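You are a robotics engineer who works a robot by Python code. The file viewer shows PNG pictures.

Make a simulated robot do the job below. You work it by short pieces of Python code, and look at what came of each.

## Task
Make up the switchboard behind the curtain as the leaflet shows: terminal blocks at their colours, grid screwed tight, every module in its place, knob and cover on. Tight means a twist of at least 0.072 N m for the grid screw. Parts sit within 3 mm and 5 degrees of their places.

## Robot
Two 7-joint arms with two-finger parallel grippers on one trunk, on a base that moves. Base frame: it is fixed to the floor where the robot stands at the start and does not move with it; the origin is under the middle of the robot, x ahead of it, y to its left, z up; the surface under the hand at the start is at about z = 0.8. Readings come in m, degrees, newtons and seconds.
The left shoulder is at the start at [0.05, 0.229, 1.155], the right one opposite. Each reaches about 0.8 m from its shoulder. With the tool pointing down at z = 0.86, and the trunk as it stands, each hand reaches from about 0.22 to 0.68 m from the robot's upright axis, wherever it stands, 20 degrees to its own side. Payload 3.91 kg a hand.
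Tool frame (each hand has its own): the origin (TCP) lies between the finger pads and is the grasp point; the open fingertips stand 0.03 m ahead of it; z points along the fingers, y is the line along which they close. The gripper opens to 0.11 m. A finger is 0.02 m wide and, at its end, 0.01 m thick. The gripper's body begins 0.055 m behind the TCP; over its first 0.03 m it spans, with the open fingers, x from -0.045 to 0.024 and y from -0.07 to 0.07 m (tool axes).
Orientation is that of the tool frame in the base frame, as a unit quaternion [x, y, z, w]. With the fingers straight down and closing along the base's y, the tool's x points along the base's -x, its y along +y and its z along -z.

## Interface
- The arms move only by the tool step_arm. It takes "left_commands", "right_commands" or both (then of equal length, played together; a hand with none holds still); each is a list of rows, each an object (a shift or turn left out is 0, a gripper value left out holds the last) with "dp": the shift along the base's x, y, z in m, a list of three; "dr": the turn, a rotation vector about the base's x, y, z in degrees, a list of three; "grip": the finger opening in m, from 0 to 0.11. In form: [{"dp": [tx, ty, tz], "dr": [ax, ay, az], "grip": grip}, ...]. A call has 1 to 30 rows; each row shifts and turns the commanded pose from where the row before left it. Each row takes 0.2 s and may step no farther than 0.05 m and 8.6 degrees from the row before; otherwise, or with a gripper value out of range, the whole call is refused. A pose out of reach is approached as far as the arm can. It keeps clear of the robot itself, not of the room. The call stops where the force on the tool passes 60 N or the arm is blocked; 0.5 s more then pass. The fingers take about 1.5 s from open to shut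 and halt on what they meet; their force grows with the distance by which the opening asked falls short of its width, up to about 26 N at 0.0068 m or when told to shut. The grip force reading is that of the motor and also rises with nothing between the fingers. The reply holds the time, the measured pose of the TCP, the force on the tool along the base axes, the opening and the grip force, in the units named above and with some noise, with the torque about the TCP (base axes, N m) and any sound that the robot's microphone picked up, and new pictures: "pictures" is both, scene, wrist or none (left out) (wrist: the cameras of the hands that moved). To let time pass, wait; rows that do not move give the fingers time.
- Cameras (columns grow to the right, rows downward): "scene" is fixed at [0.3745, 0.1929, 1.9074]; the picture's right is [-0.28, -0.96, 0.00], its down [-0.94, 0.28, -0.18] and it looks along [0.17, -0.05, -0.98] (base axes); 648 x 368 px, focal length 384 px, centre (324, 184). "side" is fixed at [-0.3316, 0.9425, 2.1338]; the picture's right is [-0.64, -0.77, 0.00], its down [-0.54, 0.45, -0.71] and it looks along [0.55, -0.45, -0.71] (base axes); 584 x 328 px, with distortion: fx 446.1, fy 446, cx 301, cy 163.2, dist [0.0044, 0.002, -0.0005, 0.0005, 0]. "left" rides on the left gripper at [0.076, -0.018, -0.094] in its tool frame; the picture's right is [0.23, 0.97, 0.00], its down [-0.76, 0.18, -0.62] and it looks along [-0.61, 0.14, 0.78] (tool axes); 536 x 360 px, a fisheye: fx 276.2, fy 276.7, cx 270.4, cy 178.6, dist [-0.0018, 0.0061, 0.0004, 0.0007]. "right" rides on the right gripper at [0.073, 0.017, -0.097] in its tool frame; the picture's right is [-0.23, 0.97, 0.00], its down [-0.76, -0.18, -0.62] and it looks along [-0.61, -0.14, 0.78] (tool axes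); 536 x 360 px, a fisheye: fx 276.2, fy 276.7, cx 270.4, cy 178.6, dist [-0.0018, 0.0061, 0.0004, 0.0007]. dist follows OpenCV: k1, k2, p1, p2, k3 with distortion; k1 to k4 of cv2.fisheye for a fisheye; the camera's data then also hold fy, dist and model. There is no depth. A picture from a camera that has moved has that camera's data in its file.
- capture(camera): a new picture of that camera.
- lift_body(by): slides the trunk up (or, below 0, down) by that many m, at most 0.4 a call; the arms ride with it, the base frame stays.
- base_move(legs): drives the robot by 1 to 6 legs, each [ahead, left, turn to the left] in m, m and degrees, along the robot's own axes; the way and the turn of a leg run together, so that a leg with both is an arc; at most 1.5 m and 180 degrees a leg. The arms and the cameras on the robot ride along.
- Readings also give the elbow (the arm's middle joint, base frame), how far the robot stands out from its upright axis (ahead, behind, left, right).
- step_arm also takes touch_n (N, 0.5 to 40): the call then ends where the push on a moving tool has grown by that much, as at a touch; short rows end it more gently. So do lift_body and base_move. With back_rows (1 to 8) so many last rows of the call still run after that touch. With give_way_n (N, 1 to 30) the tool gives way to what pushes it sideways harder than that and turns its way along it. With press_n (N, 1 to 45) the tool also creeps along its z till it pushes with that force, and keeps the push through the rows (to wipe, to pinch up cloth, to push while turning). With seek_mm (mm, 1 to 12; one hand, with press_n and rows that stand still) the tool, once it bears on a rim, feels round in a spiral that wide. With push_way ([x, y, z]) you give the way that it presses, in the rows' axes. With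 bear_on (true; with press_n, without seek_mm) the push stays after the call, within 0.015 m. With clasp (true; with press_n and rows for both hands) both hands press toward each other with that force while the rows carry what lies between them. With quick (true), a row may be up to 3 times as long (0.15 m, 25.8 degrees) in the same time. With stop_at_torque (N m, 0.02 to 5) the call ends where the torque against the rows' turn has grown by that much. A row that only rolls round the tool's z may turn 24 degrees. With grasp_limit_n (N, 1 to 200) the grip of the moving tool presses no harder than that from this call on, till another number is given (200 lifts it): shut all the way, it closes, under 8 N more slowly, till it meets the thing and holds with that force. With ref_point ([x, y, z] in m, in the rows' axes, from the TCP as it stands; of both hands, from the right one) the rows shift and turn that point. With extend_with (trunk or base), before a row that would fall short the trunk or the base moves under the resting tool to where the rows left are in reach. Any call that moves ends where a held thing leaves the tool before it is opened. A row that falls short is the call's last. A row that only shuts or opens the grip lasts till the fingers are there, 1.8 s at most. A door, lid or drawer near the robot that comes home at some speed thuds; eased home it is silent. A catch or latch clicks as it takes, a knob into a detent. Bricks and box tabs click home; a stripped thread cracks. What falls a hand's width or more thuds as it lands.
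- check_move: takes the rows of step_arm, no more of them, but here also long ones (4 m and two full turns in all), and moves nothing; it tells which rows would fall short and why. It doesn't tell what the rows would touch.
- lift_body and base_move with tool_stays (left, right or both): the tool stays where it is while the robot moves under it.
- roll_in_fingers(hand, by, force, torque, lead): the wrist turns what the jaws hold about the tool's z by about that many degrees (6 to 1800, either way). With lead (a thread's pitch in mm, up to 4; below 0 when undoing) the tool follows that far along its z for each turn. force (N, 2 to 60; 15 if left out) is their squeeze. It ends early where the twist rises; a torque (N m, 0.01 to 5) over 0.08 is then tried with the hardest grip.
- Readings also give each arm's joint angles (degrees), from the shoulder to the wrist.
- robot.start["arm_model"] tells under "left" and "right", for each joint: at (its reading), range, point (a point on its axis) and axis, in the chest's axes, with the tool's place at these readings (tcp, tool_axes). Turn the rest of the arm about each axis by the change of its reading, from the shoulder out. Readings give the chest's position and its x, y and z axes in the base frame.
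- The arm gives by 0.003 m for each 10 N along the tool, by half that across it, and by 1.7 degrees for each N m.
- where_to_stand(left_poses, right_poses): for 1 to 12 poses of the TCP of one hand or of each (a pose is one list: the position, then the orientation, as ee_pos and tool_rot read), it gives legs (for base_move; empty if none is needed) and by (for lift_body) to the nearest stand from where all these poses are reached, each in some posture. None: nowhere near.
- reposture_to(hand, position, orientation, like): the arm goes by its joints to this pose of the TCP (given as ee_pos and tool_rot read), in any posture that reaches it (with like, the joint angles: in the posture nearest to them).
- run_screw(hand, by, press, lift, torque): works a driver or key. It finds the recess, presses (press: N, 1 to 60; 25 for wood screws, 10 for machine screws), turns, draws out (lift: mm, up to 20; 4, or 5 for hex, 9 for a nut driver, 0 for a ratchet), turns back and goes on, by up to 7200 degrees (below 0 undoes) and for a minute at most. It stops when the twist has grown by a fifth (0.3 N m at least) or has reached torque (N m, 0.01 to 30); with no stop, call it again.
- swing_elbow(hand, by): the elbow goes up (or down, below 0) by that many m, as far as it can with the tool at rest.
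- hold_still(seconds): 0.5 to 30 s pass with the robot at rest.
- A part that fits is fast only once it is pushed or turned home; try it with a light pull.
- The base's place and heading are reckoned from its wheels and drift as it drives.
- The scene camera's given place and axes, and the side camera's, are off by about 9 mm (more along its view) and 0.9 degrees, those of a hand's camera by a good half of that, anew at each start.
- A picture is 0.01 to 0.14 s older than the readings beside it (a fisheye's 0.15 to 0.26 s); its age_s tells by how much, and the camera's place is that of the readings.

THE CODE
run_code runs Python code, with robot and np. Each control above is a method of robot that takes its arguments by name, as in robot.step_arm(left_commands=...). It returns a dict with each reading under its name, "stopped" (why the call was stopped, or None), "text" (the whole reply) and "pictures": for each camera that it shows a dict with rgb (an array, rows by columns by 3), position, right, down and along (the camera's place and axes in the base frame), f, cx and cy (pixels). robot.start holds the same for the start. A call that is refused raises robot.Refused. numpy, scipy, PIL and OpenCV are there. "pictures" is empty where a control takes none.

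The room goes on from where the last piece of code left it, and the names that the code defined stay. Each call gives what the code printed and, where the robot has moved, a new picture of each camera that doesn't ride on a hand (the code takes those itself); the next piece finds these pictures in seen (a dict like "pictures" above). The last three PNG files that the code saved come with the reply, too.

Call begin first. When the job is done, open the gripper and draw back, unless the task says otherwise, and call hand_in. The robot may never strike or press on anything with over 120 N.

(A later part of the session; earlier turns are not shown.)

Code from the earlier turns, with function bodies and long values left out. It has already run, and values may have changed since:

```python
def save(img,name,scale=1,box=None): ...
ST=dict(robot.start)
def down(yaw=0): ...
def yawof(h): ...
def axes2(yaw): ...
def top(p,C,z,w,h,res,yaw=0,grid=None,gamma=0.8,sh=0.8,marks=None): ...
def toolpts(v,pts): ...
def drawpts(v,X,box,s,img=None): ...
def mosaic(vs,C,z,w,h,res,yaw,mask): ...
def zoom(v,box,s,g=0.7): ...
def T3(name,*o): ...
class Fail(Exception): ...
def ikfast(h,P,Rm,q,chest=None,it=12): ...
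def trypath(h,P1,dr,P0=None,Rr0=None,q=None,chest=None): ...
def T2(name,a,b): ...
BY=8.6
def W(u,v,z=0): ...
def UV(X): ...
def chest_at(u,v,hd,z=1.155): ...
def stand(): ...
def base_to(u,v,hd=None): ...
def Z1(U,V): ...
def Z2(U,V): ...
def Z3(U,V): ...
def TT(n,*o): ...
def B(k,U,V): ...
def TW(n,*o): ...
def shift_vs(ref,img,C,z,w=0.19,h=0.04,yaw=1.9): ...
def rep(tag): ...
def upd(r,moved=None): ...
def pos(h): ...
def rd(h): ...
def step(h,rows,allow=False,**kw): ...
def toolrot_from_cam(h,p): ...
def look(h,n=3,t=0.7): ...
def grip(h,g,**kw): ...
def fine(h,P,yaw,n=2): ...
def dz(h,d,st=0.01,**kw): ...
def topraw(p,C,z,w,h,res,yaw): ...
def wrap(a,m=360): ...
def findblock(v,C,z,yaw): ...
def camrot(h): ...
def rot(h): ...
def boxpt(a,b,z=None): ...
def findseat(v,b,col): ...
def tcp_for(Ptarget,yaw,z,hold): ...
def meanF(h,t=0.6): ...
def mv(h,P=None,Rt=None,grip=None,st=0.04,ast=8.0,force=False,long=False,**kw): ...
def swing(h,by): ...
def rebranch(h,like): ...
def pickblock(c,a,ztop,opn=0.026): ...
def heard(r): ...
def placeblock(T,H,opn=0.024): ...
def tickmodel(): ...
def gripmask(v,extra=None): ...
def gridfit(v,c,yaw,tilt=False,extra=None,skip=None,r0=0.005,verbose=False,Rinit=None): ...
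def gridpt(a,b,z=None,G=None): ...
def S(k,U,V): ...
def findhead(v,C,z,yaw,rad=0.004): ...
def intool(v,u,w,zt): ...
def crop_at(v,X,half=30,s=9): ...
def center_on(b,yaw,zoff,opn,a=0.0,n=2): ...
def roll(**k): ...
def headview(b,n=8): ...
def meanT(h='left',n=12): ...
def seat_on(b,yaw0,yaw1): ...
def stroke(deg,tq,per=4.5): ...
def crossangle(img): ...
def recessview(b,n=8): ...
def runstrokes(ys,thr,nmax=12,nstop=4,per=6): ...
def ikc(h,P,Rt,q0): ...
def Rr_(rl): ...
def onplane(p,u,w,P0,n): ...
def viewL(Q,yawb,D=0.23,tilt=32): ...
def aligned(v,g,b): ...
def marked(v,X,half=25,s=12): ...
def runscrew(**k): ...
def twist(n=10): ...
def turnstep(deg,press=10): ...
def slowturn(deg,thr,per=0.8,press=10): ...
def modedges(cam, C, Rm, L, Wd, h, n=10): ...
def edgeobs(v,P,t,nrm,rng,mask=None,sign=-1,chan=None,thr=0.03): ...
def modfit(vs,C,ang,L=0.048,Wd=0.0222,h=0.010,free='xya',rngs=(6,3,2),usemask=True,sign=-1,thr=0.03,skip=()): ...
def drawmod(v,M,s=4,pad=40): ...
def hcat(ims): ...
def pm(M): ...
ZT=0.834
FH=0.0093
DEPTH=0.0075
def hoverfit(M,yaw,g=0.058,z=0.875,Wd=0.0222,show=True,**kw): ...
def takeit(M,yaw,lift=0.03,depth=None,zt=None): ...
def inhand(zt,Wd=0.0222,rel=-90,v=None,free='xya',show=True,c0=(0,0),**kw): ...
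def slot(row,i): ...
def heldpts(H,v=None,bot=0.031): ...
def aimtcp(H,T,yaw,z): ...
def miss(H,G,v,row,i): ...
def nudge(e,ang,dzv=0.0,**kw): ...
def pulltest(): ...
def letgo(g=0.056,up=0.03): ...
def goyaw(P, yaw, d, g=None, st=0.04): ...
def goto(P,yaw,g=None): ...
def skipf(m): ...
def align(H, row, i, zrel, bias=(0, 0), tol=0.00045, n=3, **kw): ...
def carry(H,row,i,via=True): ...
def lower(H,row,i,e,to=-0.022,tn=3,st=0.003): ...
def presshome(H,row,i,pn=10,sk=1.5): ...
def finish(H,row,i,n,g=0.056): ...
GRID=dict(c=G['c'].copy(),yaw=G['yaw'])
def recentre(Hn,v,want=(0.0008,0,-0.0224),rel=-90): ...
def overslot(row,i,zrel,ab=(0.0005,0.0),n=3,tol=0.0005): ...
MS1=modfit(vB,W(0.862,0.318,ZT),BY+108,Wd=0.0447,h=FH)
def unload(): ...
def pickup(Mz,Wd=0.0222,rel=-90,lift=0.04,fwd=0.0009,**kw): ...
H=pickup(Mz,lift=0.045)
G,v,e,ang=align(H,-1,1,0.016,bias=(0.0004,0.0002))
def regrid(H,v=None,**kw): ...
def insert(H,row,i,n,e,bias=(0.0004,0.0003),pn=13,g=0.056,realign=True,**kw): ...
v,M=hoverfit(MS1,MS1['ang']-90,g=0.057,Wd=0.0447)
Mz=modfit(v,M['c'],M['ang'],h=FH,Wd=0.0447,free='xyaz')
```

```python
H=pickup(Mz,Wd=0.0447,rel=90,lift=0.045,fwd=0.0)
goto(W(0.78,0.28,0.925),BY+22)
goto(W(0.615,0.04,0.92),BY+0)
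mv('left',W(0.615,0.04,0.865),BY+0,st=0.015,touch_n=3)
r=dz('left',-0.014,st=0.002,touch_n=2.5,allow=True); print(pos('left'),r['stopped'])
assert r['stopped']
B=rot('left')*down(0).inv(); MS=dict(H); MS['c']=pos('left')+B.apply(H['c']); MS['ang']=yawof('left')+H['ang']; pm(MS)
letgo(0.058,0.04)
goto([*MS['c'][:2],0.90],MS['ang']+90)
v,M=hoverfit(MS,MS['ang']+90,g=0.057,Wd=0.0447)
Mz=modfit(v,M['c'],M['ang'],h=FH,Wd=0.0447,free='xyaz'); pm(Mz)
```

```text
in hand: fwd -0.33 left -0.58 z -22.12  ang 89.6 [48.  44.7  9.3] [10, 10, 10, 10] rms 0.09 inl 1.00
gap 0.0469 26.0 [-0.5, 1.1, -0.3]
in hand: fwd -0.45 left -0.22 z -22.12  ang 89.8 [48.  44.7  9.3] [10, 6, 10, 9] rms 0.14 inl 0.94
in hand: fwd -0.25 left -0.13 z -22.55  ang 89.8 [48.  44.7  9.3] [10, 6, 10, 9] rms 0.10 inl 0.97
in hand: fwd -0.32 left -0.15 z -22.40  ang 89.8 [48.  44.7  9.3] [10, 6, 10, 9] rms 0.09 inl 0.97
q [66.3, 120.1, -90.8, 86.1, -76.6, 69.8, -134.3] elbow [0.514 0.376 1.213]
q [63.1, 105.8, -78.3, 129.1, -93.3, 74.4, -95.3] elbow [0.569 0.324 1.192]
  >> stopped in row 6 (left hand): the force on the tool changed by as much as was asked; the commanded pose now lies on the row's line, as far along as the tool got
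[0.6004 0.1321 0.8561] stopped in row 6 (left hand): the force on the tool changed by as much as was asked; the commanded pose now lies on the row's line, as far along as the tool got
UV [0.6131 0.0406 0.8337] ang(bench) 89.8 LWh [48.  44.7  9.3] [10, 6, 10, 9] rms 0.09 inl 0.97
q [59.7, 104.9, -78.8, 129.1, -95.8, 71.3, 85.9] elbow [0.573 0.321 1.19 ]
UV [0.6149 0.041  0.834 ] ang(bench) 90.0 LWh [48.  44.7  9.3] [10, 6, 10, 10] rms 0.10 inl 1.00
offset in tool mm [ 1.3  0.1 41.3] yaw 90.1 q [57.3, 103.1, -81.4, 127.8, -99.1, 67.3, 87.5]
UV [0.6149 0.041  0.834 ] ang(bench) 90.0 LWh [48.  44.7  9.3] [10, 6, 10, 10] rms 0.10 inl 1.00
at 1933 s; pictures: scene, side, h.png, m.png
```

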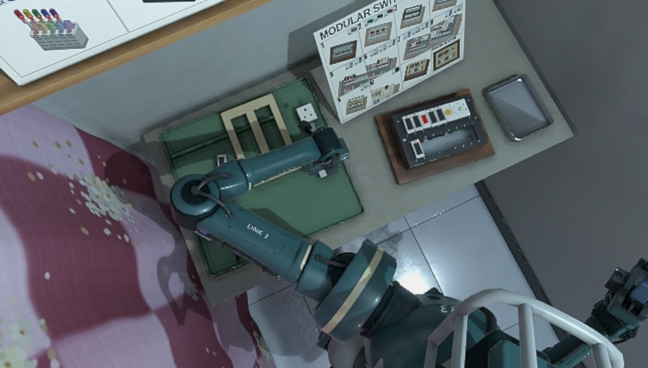

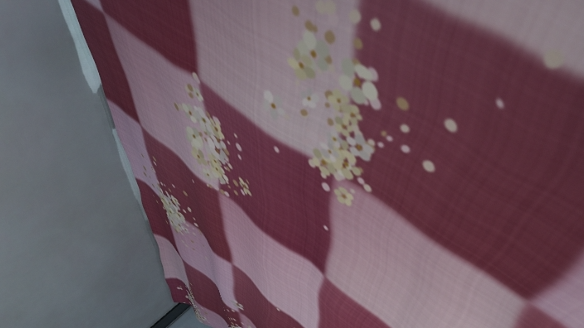

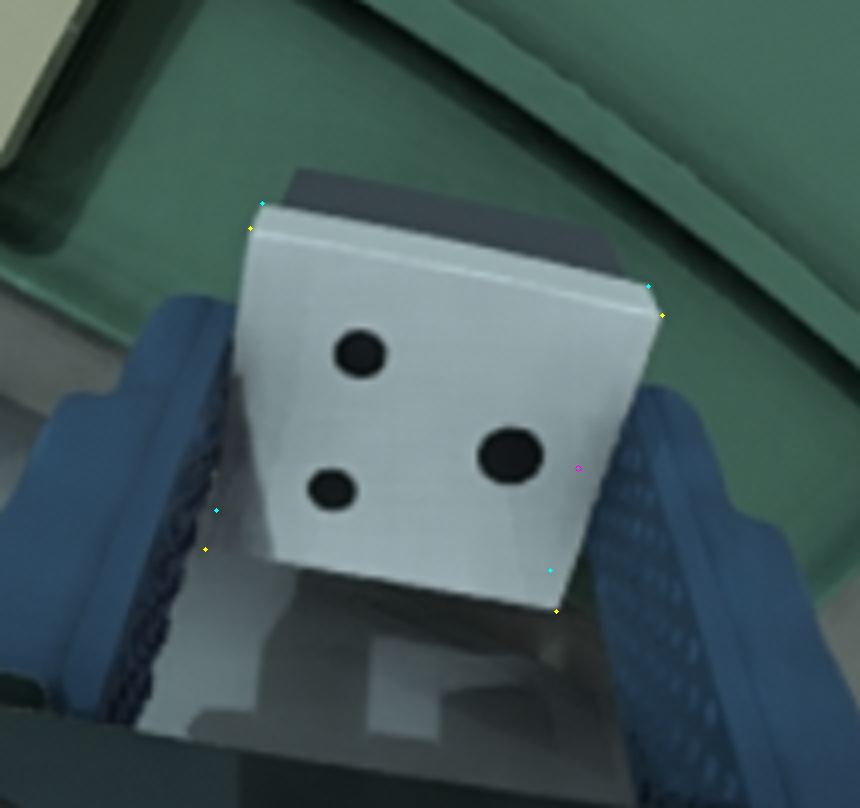

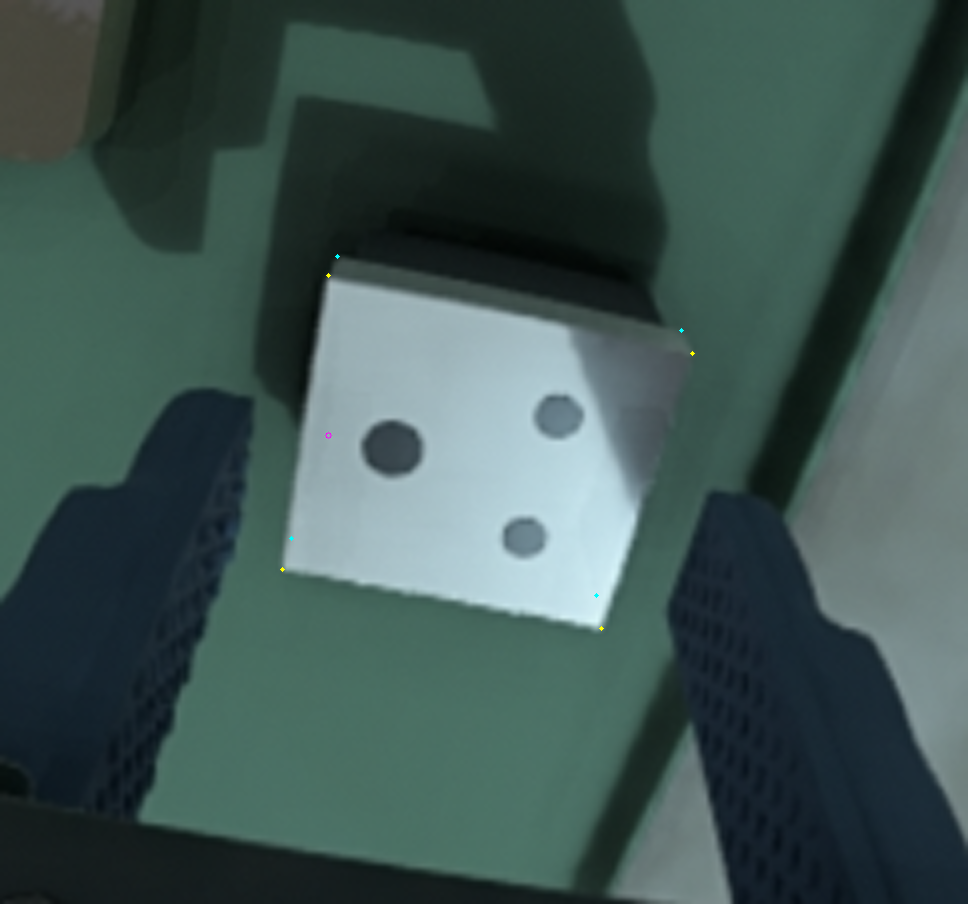

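```python
H=pickup(Mz,Wd=0.0447,fwd=0.0)
carry(H,-1,2.5)
G,v,e,ang=align(H,-1,2.5,0.016,bias=(0.0004,0.0))
save(v['rgb'],'l.png',2)
```

```text
in hand: fwd -0.99 left 0.46 z -22.68  ang -90.1 [48.  44.7  9.3] [9, 6, 10, 10] rms 0.11 inl 0.97
in hand: fwd 0.50 left -0.10 z -22.68  ang -90.2 [48.  44.7  9.3] [10, 7, 10, 10] rms 0.11 inl 0.97
gap 0.0469 26.0 [0.2, -0.1, -0.3]
in hand: fwd 0.51 left -0.05 z -22.68  ang -90.2 [48.  44.7  9.3] [9, 6, 10, 10] rms 0.11 inl 1.00
in hand: fwd 0.43 left -0.06 z -22.52  ang -90.3 [48.  44.7  9.3] [9, 6, 10, 10] rms 0.10 inl 1.00
in hand: fwd 0.45 left -0.06 z -22.58  ang -90.3 [48.  44.7  9.3] [9, 6, 10, 10] rms 0.10 inl 1.00
q [77.0, 49.1, -73.4, 101.9, -96.8, 98.1, 14.1] elbow [0.63  0.054 1.116]
(with centre ticks) grid [ 0.6069 -0.1952  0.8683] yaw 1.27 n 7 rms 0.17
module bottom - slot: a 0.05 b 0.80 z 20.13 mm, ang -0.19, lean a 0.14 b 0.07
grid [ 0.608  -0.1952  0.8692] yaw 1.29 n 5 rms 0.09
module bottom - slot: a -0.20 b -0.03 z 15.40 mm, ang -0.18, lean a 0.14 b 0.09
grid [ 0.6081 -0.195   0.8694] yaw 1.19 n 5 rms 0.05
module bottom - slot: a 0.44 b -0.08 z 15.15 mm, ang -0.18, lean a 0.10 b 0.00
at 1948 s; pictures: scene, side, h.png, l.png
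```

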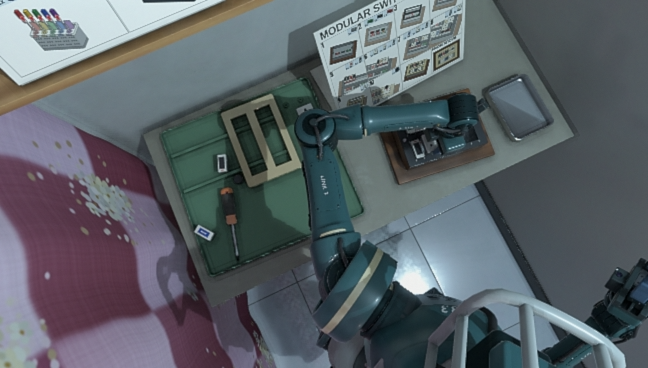

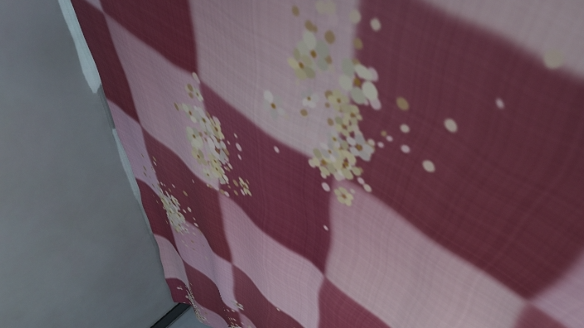

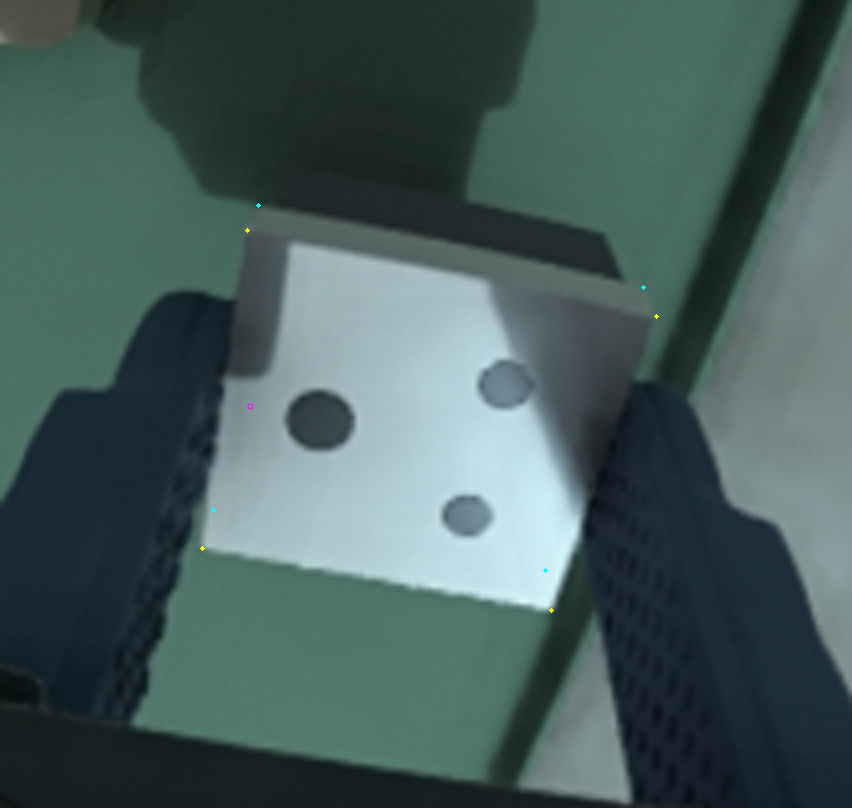

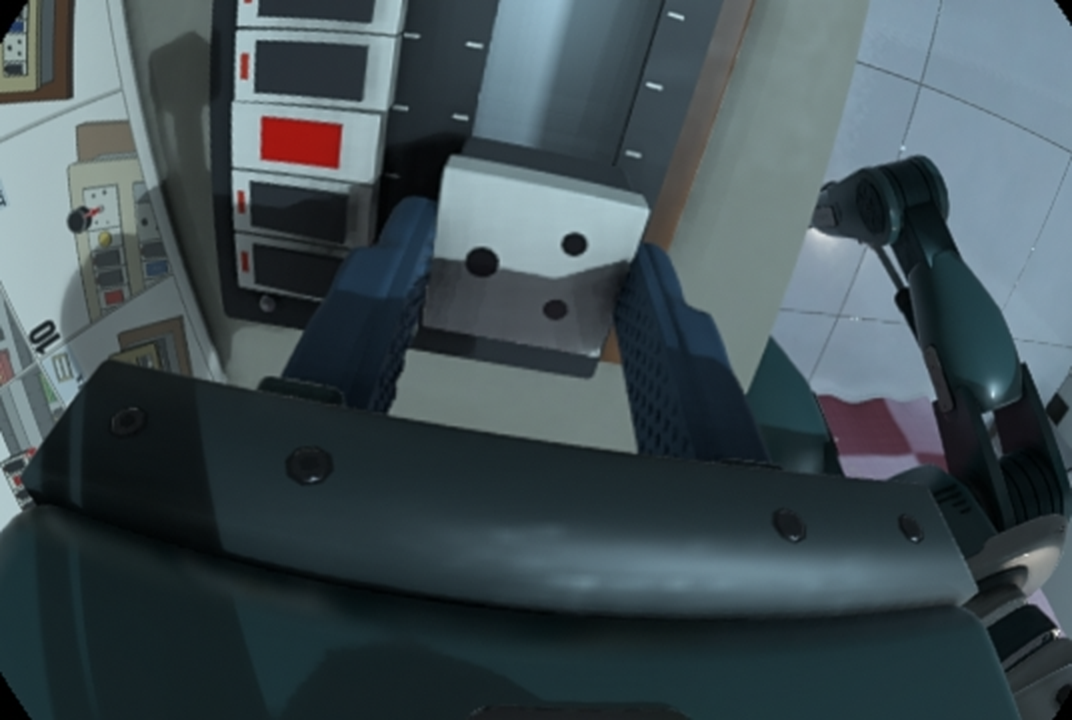

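```python
v=insert(H,-1,2.5,3,e)
```

```text
bottom rel grid top mm 2.2 [-1.0, -0.2, -1.8] []
(with centre ticks) grid [ 0.6082 -0.194   0.8679] yaw 1.17 n 5 rms 0.08
module bottom - slot: a 1.36 b -0.06 z 1.91 mm, ang -0.17, lean a 0.13 b 0.11
(with centre ticks) grid [ 0.6075 -0.195   0.8687] yaw 1.24 n 6 rms 0.11
module bottom - slot: a 0.54 b 0.21 z 2.10 mm, ang -0.24, lean a 0.07 b 0.03
bottom rel grid top mm -21.6 [-0.5, 0.3, -0.8] []
(with centre ticks) grid [ 0.6079 -0.1944  0.868 ] yaw 1.31 n 5 rms 0.19
module bottom - slot: a -0.10 b -0.46 z -20.91 mm, ang -0.22, lean a 0.22 b 0.02
  >> the left tool went since the first touch: [-0.0003, 0.0007, 0.0001]
  >> heard: snap
  >> stopped in row 3 (left hand): it sank and bears again, or is held from two sides; the commanded pose is now the measured one
sank 0.3 [-2.3, 0.3, 0.5] ['heard: snap'] took 1.6
(with centre ticks) grid [ 0.6083 -0.1948  0.8688] yaw 1.19 n 5 rms 0.18
module bottom - slot: a -0.05 b 0.46 z -21.35 mm, ang -0.21, lean a -0.05 b -0.22
F [-0.3, 0.3, 0.1]
  >> stopped in row 3 (left hand): the force on the tool changed by as much as was asked; the commanded pose now lies on the row's line, as far along as the tool got
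pull: rose 0.0 mm, stopped True []
at 1962 s; pictures: scene, side, c.png, l.png
```

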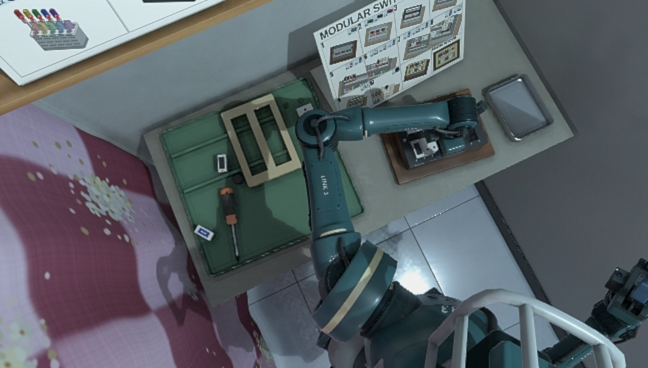

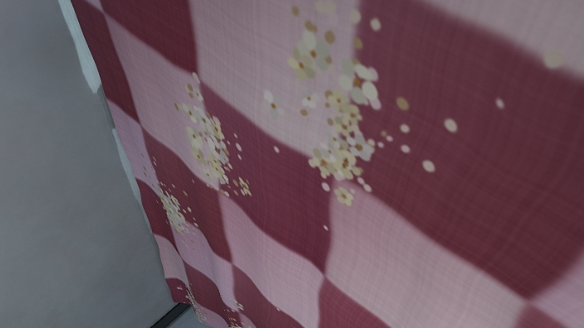

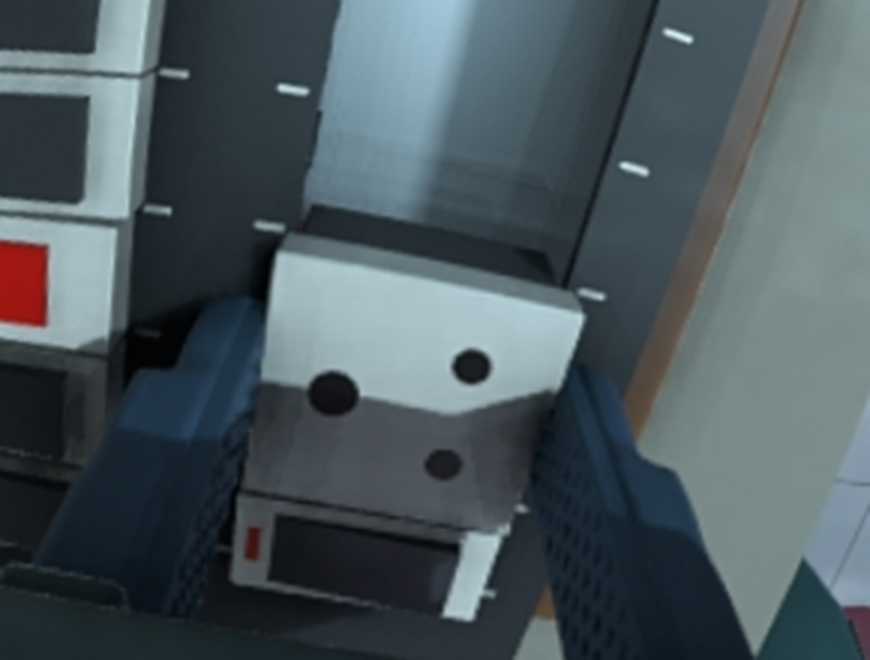

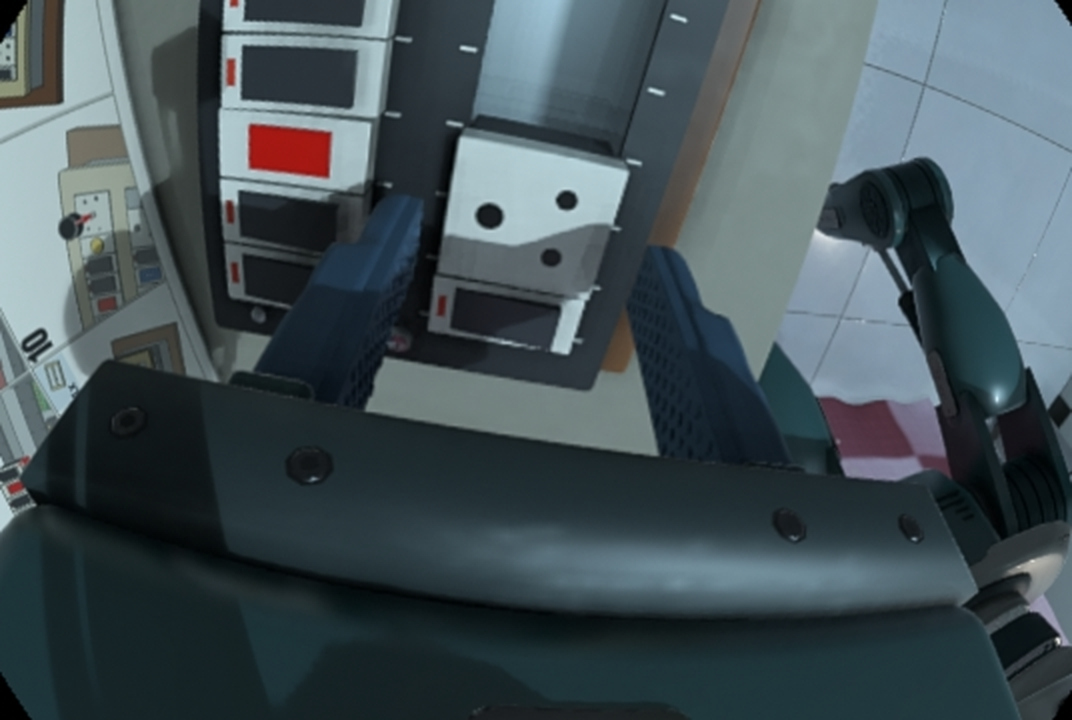

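```python
mv('left',[*pos('left')[:2],0.98],None)
goto(W(0.52,-0.136,1.0),BY+50)
base_to(0.098,-0.06,-40)
print(UV(pos('left')),yawof('left'),ST['left_joint angles'])
goto(gridpt(-0.03,-0.03,0.97),GRID['yaw']+90)
v=look('left',3); save(v['rgb'],'l.png',2)
G=gridfit(v,GRID['c'],GRID['yaw'],skip=skipf,r0=0.008); print(G,GRID)
```

```text
q [76.8, 64.5, -68.1, 123.7, -88.9, 101.1, -11.4] elbow [0.645 0.134 1.133]
stand [  0.0977  -0.0615 -40.4   ] None [] [0.435, 0.295, 0.568, 0.357]
[ 0.5511 -0.098   1.    ] 78.53088326954664 [76.7, 64.6, -68.0, 123.7, -88.9, 101.0, -11.5]
q [79.6, 24.7, -74.8, 87.9, -99.8, 100.1, 3.6] elbow [ 0.576 -0.013  1.113]
{'c': array([ 0.609 , -0.1931,  0.8691]), 'yaw': np.float64(1.0447824640726775), 'tilt': array([0., 0.]), 'n': 9, 'rms': 0.1335247023922376} {'c': array([ 0.6077, -0.1936,  0.8695]), 'yaw': np.float64(1.0562462165767716)}
at 1971 s; pictures: scene, side, l.png
```

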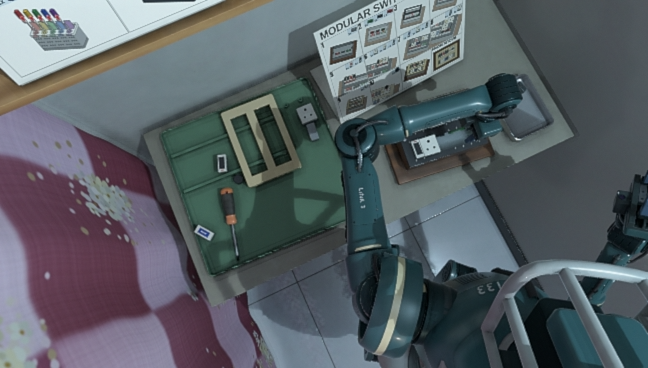

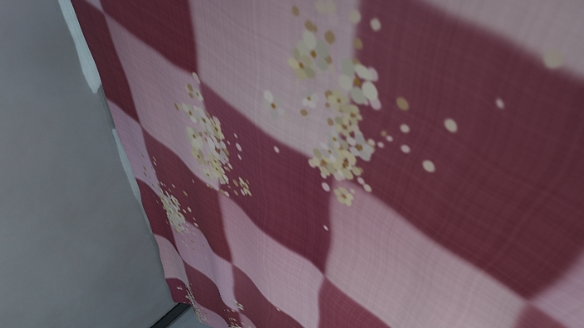

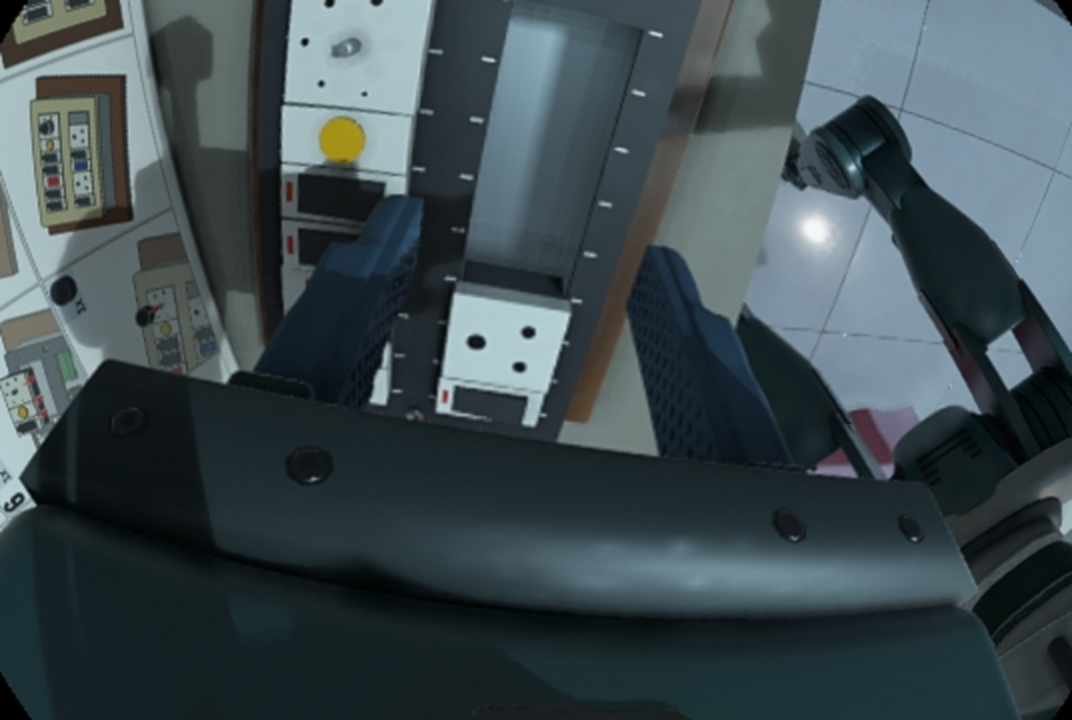

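```python
GRID=dict(c=G['c'].copy(),yaw=G['yaw']); GRID['c'][2]=0.8692
goto(W(0.58,0.15,0.97),BY+110,0.058)
goto(W(0.585,0.41,0.91),BY+126)
v=look('left',3); MBl=modfit(v,W(0.586,0.4176,ZT),BY+36,h=FH,rngs=(10,5,2)); pm(MBl)
v,M=hoverfit(MBl,MBl['ang']+90,g=0.057)
Mz=modfit(v,M['c'],M['ang'],h=FH,free='xyaz'); pm(Mz); print(UV(ST['left_elbow']))
save(top(v,M['c'],ZT,0.07,0.07,0.0001,M['ang'],grid=0.005),'t.png')
```

```text
q [69.4, 116.2, -75.5, 128.5, -85.5, 81.3, -16.9] elbow [0.386 0.377 1.207]
q [73.1, 131.3, -98.7, 93.8, -79.5, 68.2, -53.9] elbow [0.306 0.39  1.209]
UV [0.5861 0.4177 0.834 ] ang(bench) 36.4 LWh [48.  22.2  9.3] [5, 5, 10, 10] rms 0.13 inl 1.00
UV [0.5861 0.4176 0.834 ] ang(bench) 36.6 LWh [48.  22.2  9.3] [4, 5, 9, 10] rms 0.13 inl 1.00
offset in tool mm [ 0.   1.1 40.9] yaw 89.9 q [74.8, 128.2, -105.1, 90.0, -79.4, 63.3, -55.1]
UV [0.5863 0.4174 0.8347] ang(bench) 36.6 LWh [48.  22.2  9.3] [4, 5, 9, 10] rms 0.13 inl 1.00
[0.3196 0.3922 1.1976]
at 1982 s; pictures: scene, side, m.png, t.png
```

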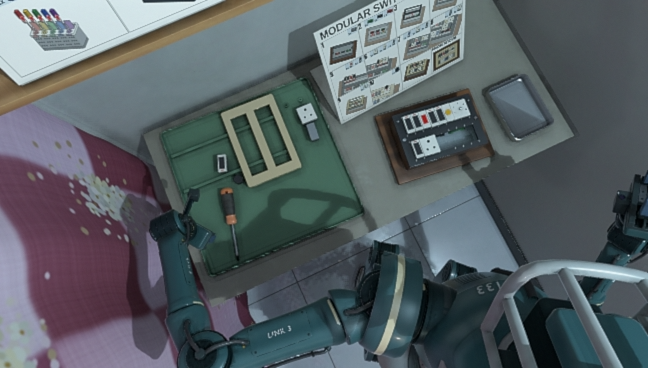

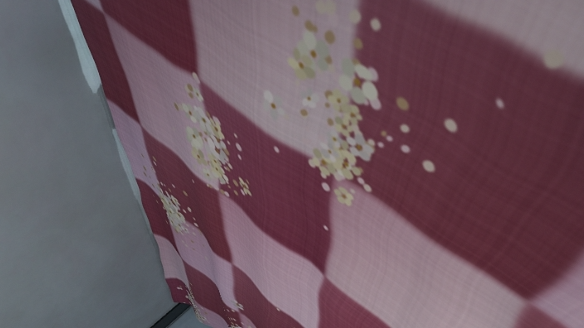

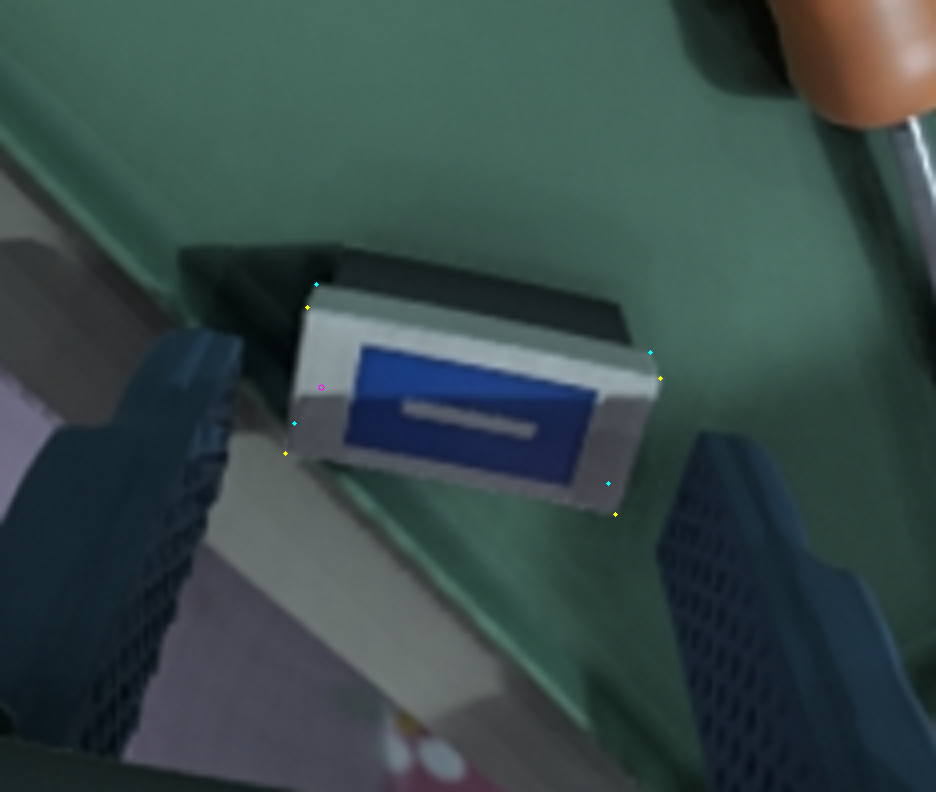

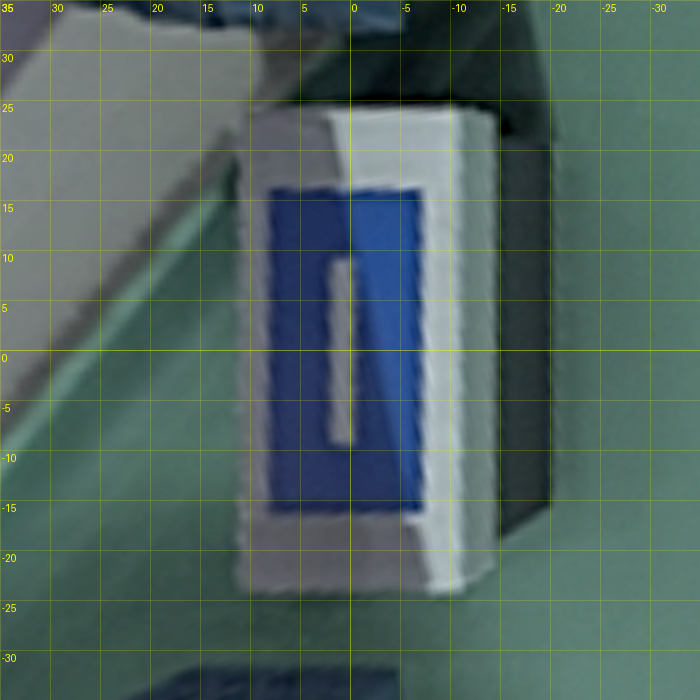

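```python
H=pickup(Mz)
mv('left',[*pos('left')[:2],0.93],None)
goto(W(0.58,0.15,0.965),BY+110)
carry(H,-1,4)
G,v,e,ang=align(H,-1,4,0.016,bias=(0.0004,0.0))
save(v['rgb'],'l.png',2)
```

```text
in hand: fwd 0.72 left -0.36 z -22.82  ang -89.9 [48.  22.2  9.3] [4, 5, 5, 10] rms 0.09 inl 1.00
gap 0.047 26.0 [0.3, -0.9, -0.6]
in hand: fwd 0.66 left 0.06 z -22.82  ang -89.6 [48.  22.2  9.3] [3, 3, 10] rms 0.11 inl 0.94
in hand: fwd 1.01 left 0.06 z -23.61  ang -89.6 [48.  22.2  9.3] [2, 3, 10] rms 0.06 inl 1.00
in hand: fwd 0.89 left 0.07 z -23.34  ang -89.6 [48.  22.2  9.3] [3, 3, 10] rms 0.09 inl 0.94
q [67.8, 116.5, -75.8, 128.3, -85.9, 79.4, -16.9] elbow [0.382 0.375 1.211]
q [77.4, 32.1, -73.4, 97.2, -99.3, 101.0, 5.1] elbow [0.586 0.028 1.102]
grid [ 0.6088 -0.193   0.8684] yaw 1.10 n 5 rms 0.14
module bottom - slot: a 0.23 b 0.69 z 19.25 mm, ang 0.01, lean a -0.35 b -0.01
grid [ 0.6082 -0.1931  0.8694] yaw 1.07 n 5 rms 0.12
module bottom - slot: a 1.12 b 0.42 z 15.91 mm, ang 0.04, lean a -0.39 b 0.16
grid [ 0.608  -0.1927  0.8685] yaw 1.15 n 5 rms 0.20
module bottom - slot: a -0.07 b -0.51 z 16.23 mm, ang -0.03, lean a -0.29 b 0.02
at 1999 s; pictures: scene, side, h.png, l.png
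```

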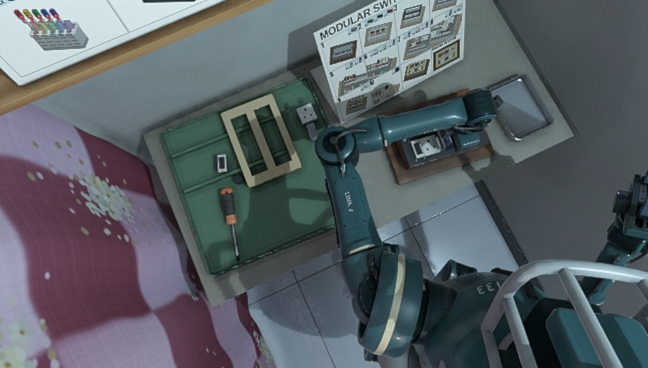

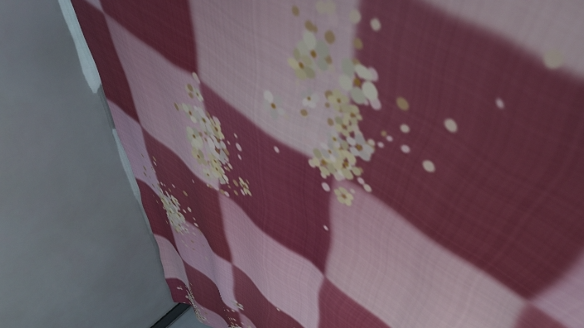

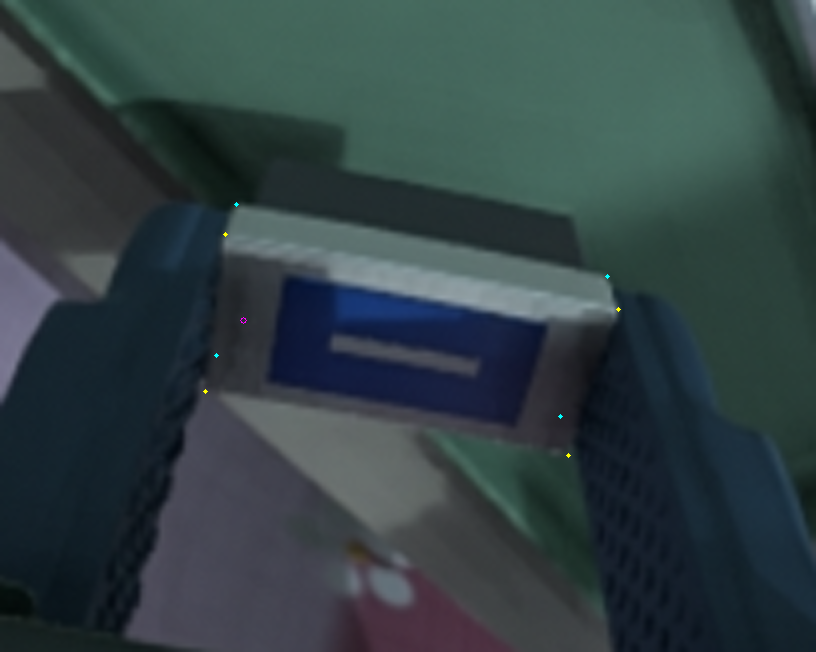

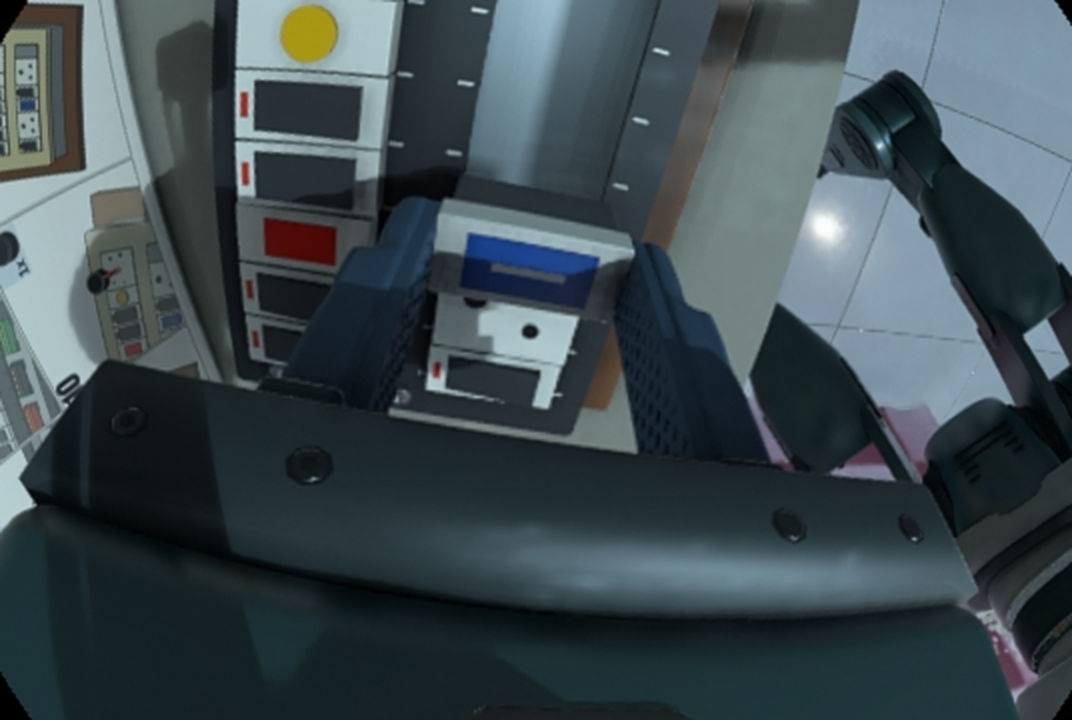

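```python
v=insert(H,-1,4,4,e)
```

```text
bottom rel grid top mm 3.0 [-0.7, 0.3, -0.5] []
(with centre ticks) grid [ 0.6074 -0.1931  0.8693] yaw 1.15 n 5 rms 0.11
module bottom - slot: a 1.04 b -0.16 z 2.38 mm, ang -0.04, lean a -0.32 b 0.04
(with centre ticks) grid [ 0.6077 -0.1933  0.8699] yaw 1.15 n 5 rms 0.11
module bottom - slot: a 0.08 b 0.16 z 2.25 mm, ang -0.07, lean a -0.37 b -0.01
  >> stopped in row 6 (left hand): the force on the tool changed by as much as was asked; the commanded pose now lies on the row's line, as far along as the tool got
bottom rel grid top mm -9.0 [0.1, -0.2, -4.1] []
(with centre ticks) grid [ 0.6084 -0.1921  0.8701] yaw 1.21 n 5 rms 0.09
module bottom - slot: a 0.31 b 0.44 z -9.09 mm, ang -0.04, lean a -0.31 b 0.03
  >> the left tool went since the first touch: [0.0002, -0.0002, -0.0072]
  >> heard: snap
  >> stopped in row 3 (left hand): it sank and bears again, or is held from two sides; the commanded pose is now the measured one
sank -13.3 [0.0, -0.1, -2.8] ['heard: snap'] took 8.4
(with centre ticks) grid [ 0.6079 -0.1931  0.8692] yaw 1.17 n 6 rms 0.15
module bottom - slot: a 0.31 b 0.47 z -21.58 mm, ang -0.48, lean a 0.09 b -0.11
  >> stopped in row 3 (left hand): the force on the tool changed by as much as was asked; the commanded pose now lies on the row's line, as far along as the tool got
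pull: rose 0.0 mm, stopped True []
at 2018 s; pictures: scene, side, c.png, l.png
```

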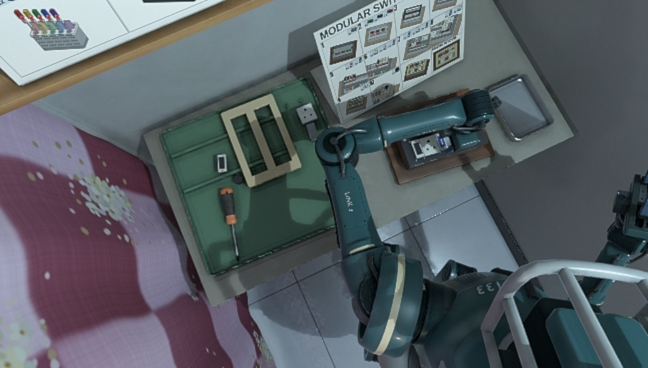

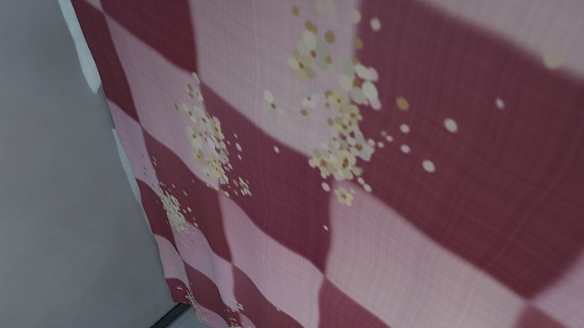

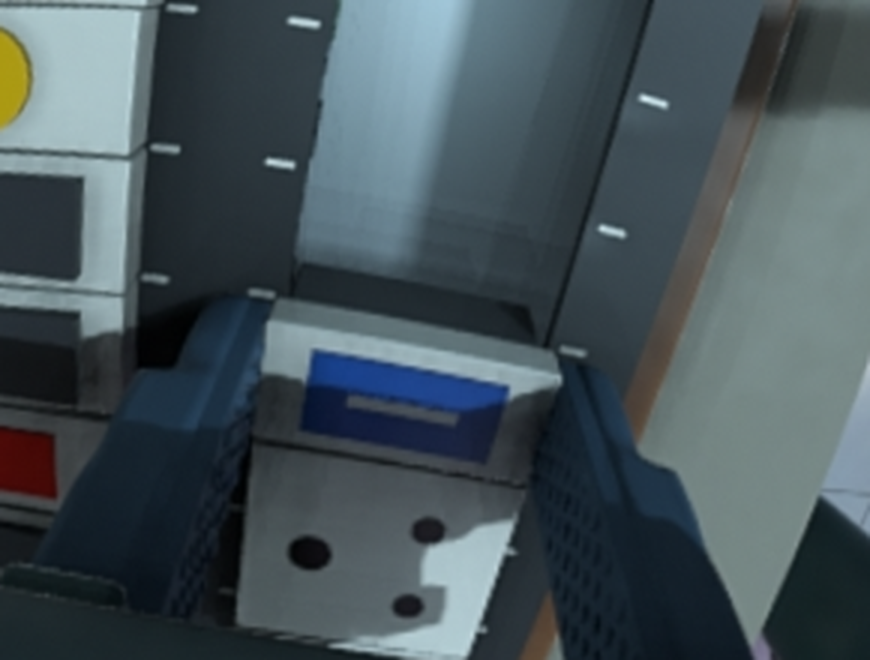

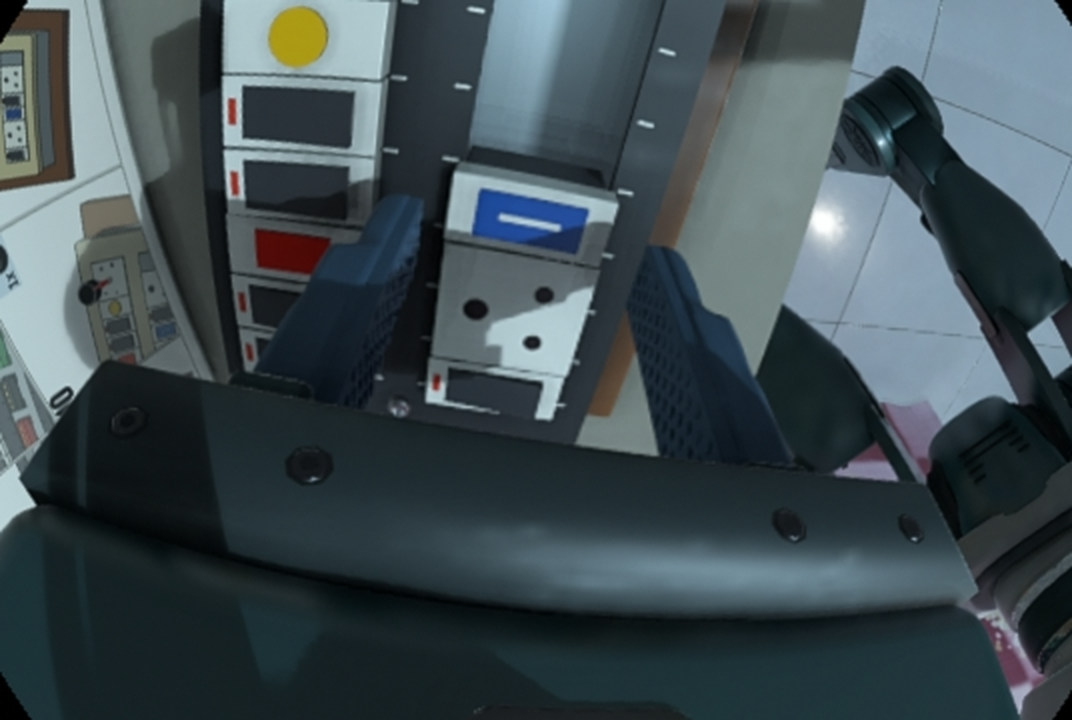

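```python
mv('left',[*pos('left')[:2],0.97],None)
goto(W(0.62,0.10,0.97),BY+150,0.058)
goto(W(0.7447,0.2987,0.91),BY+252.5)
v=look('left',3); M2_=modfit(v,W(0.7447,0.2987,ZT),BY+162.5,h=FH,rngs=(10,5,2)); pm(M2_)
v,M=hoverfit(M2_,M2_['ang']+90,g=0.057)
Mz=modfit(v,M['c'],M['ang'],h=FH,free='xyaz'); pm(Mz); print(UV(ST['left_elbow'])); save(v['rgb'],'l.png',2)
```

```text
q [69.3, 102.6, -71.4, 120.9, -86.9, 86.3, 29.2] elbow [0.45  0.347 1.18 ]
q [59.3, 101.6, -78.6, 75.0, -79.3, 73.5, 85.3] elbow [0.456 0.343 1.183]
UV [0.7461 0.3004 0.834 ] ang(bench) 161.6 LWh [48.  22.2  9.3] [5, 5, 10, 10] rms 0.12 inl 1.00
UV [0.7453 0.3005 0.834 ] ang(bench) 161.5 LWh [48.  22.2  9.3] [5, 5, 10, 10] rms 0.21 inl 1.00
offset in tool mm [-0.1 -0.8 41. ] yaw 90.1 q [57.0, 98.9, -82.5, 72.1, -76.8, 67.8, 82.9]
UV [0.7454 0.301  0.8352] ang(bench) 161.6 LWh [48.  22.2  9.3] [5, 5, 10, 10] rms 0.10 inl 1.00
[0.4711 0.3384 1.1742]
at 2029 s; pictures: scene, side, m.png, l.png
```

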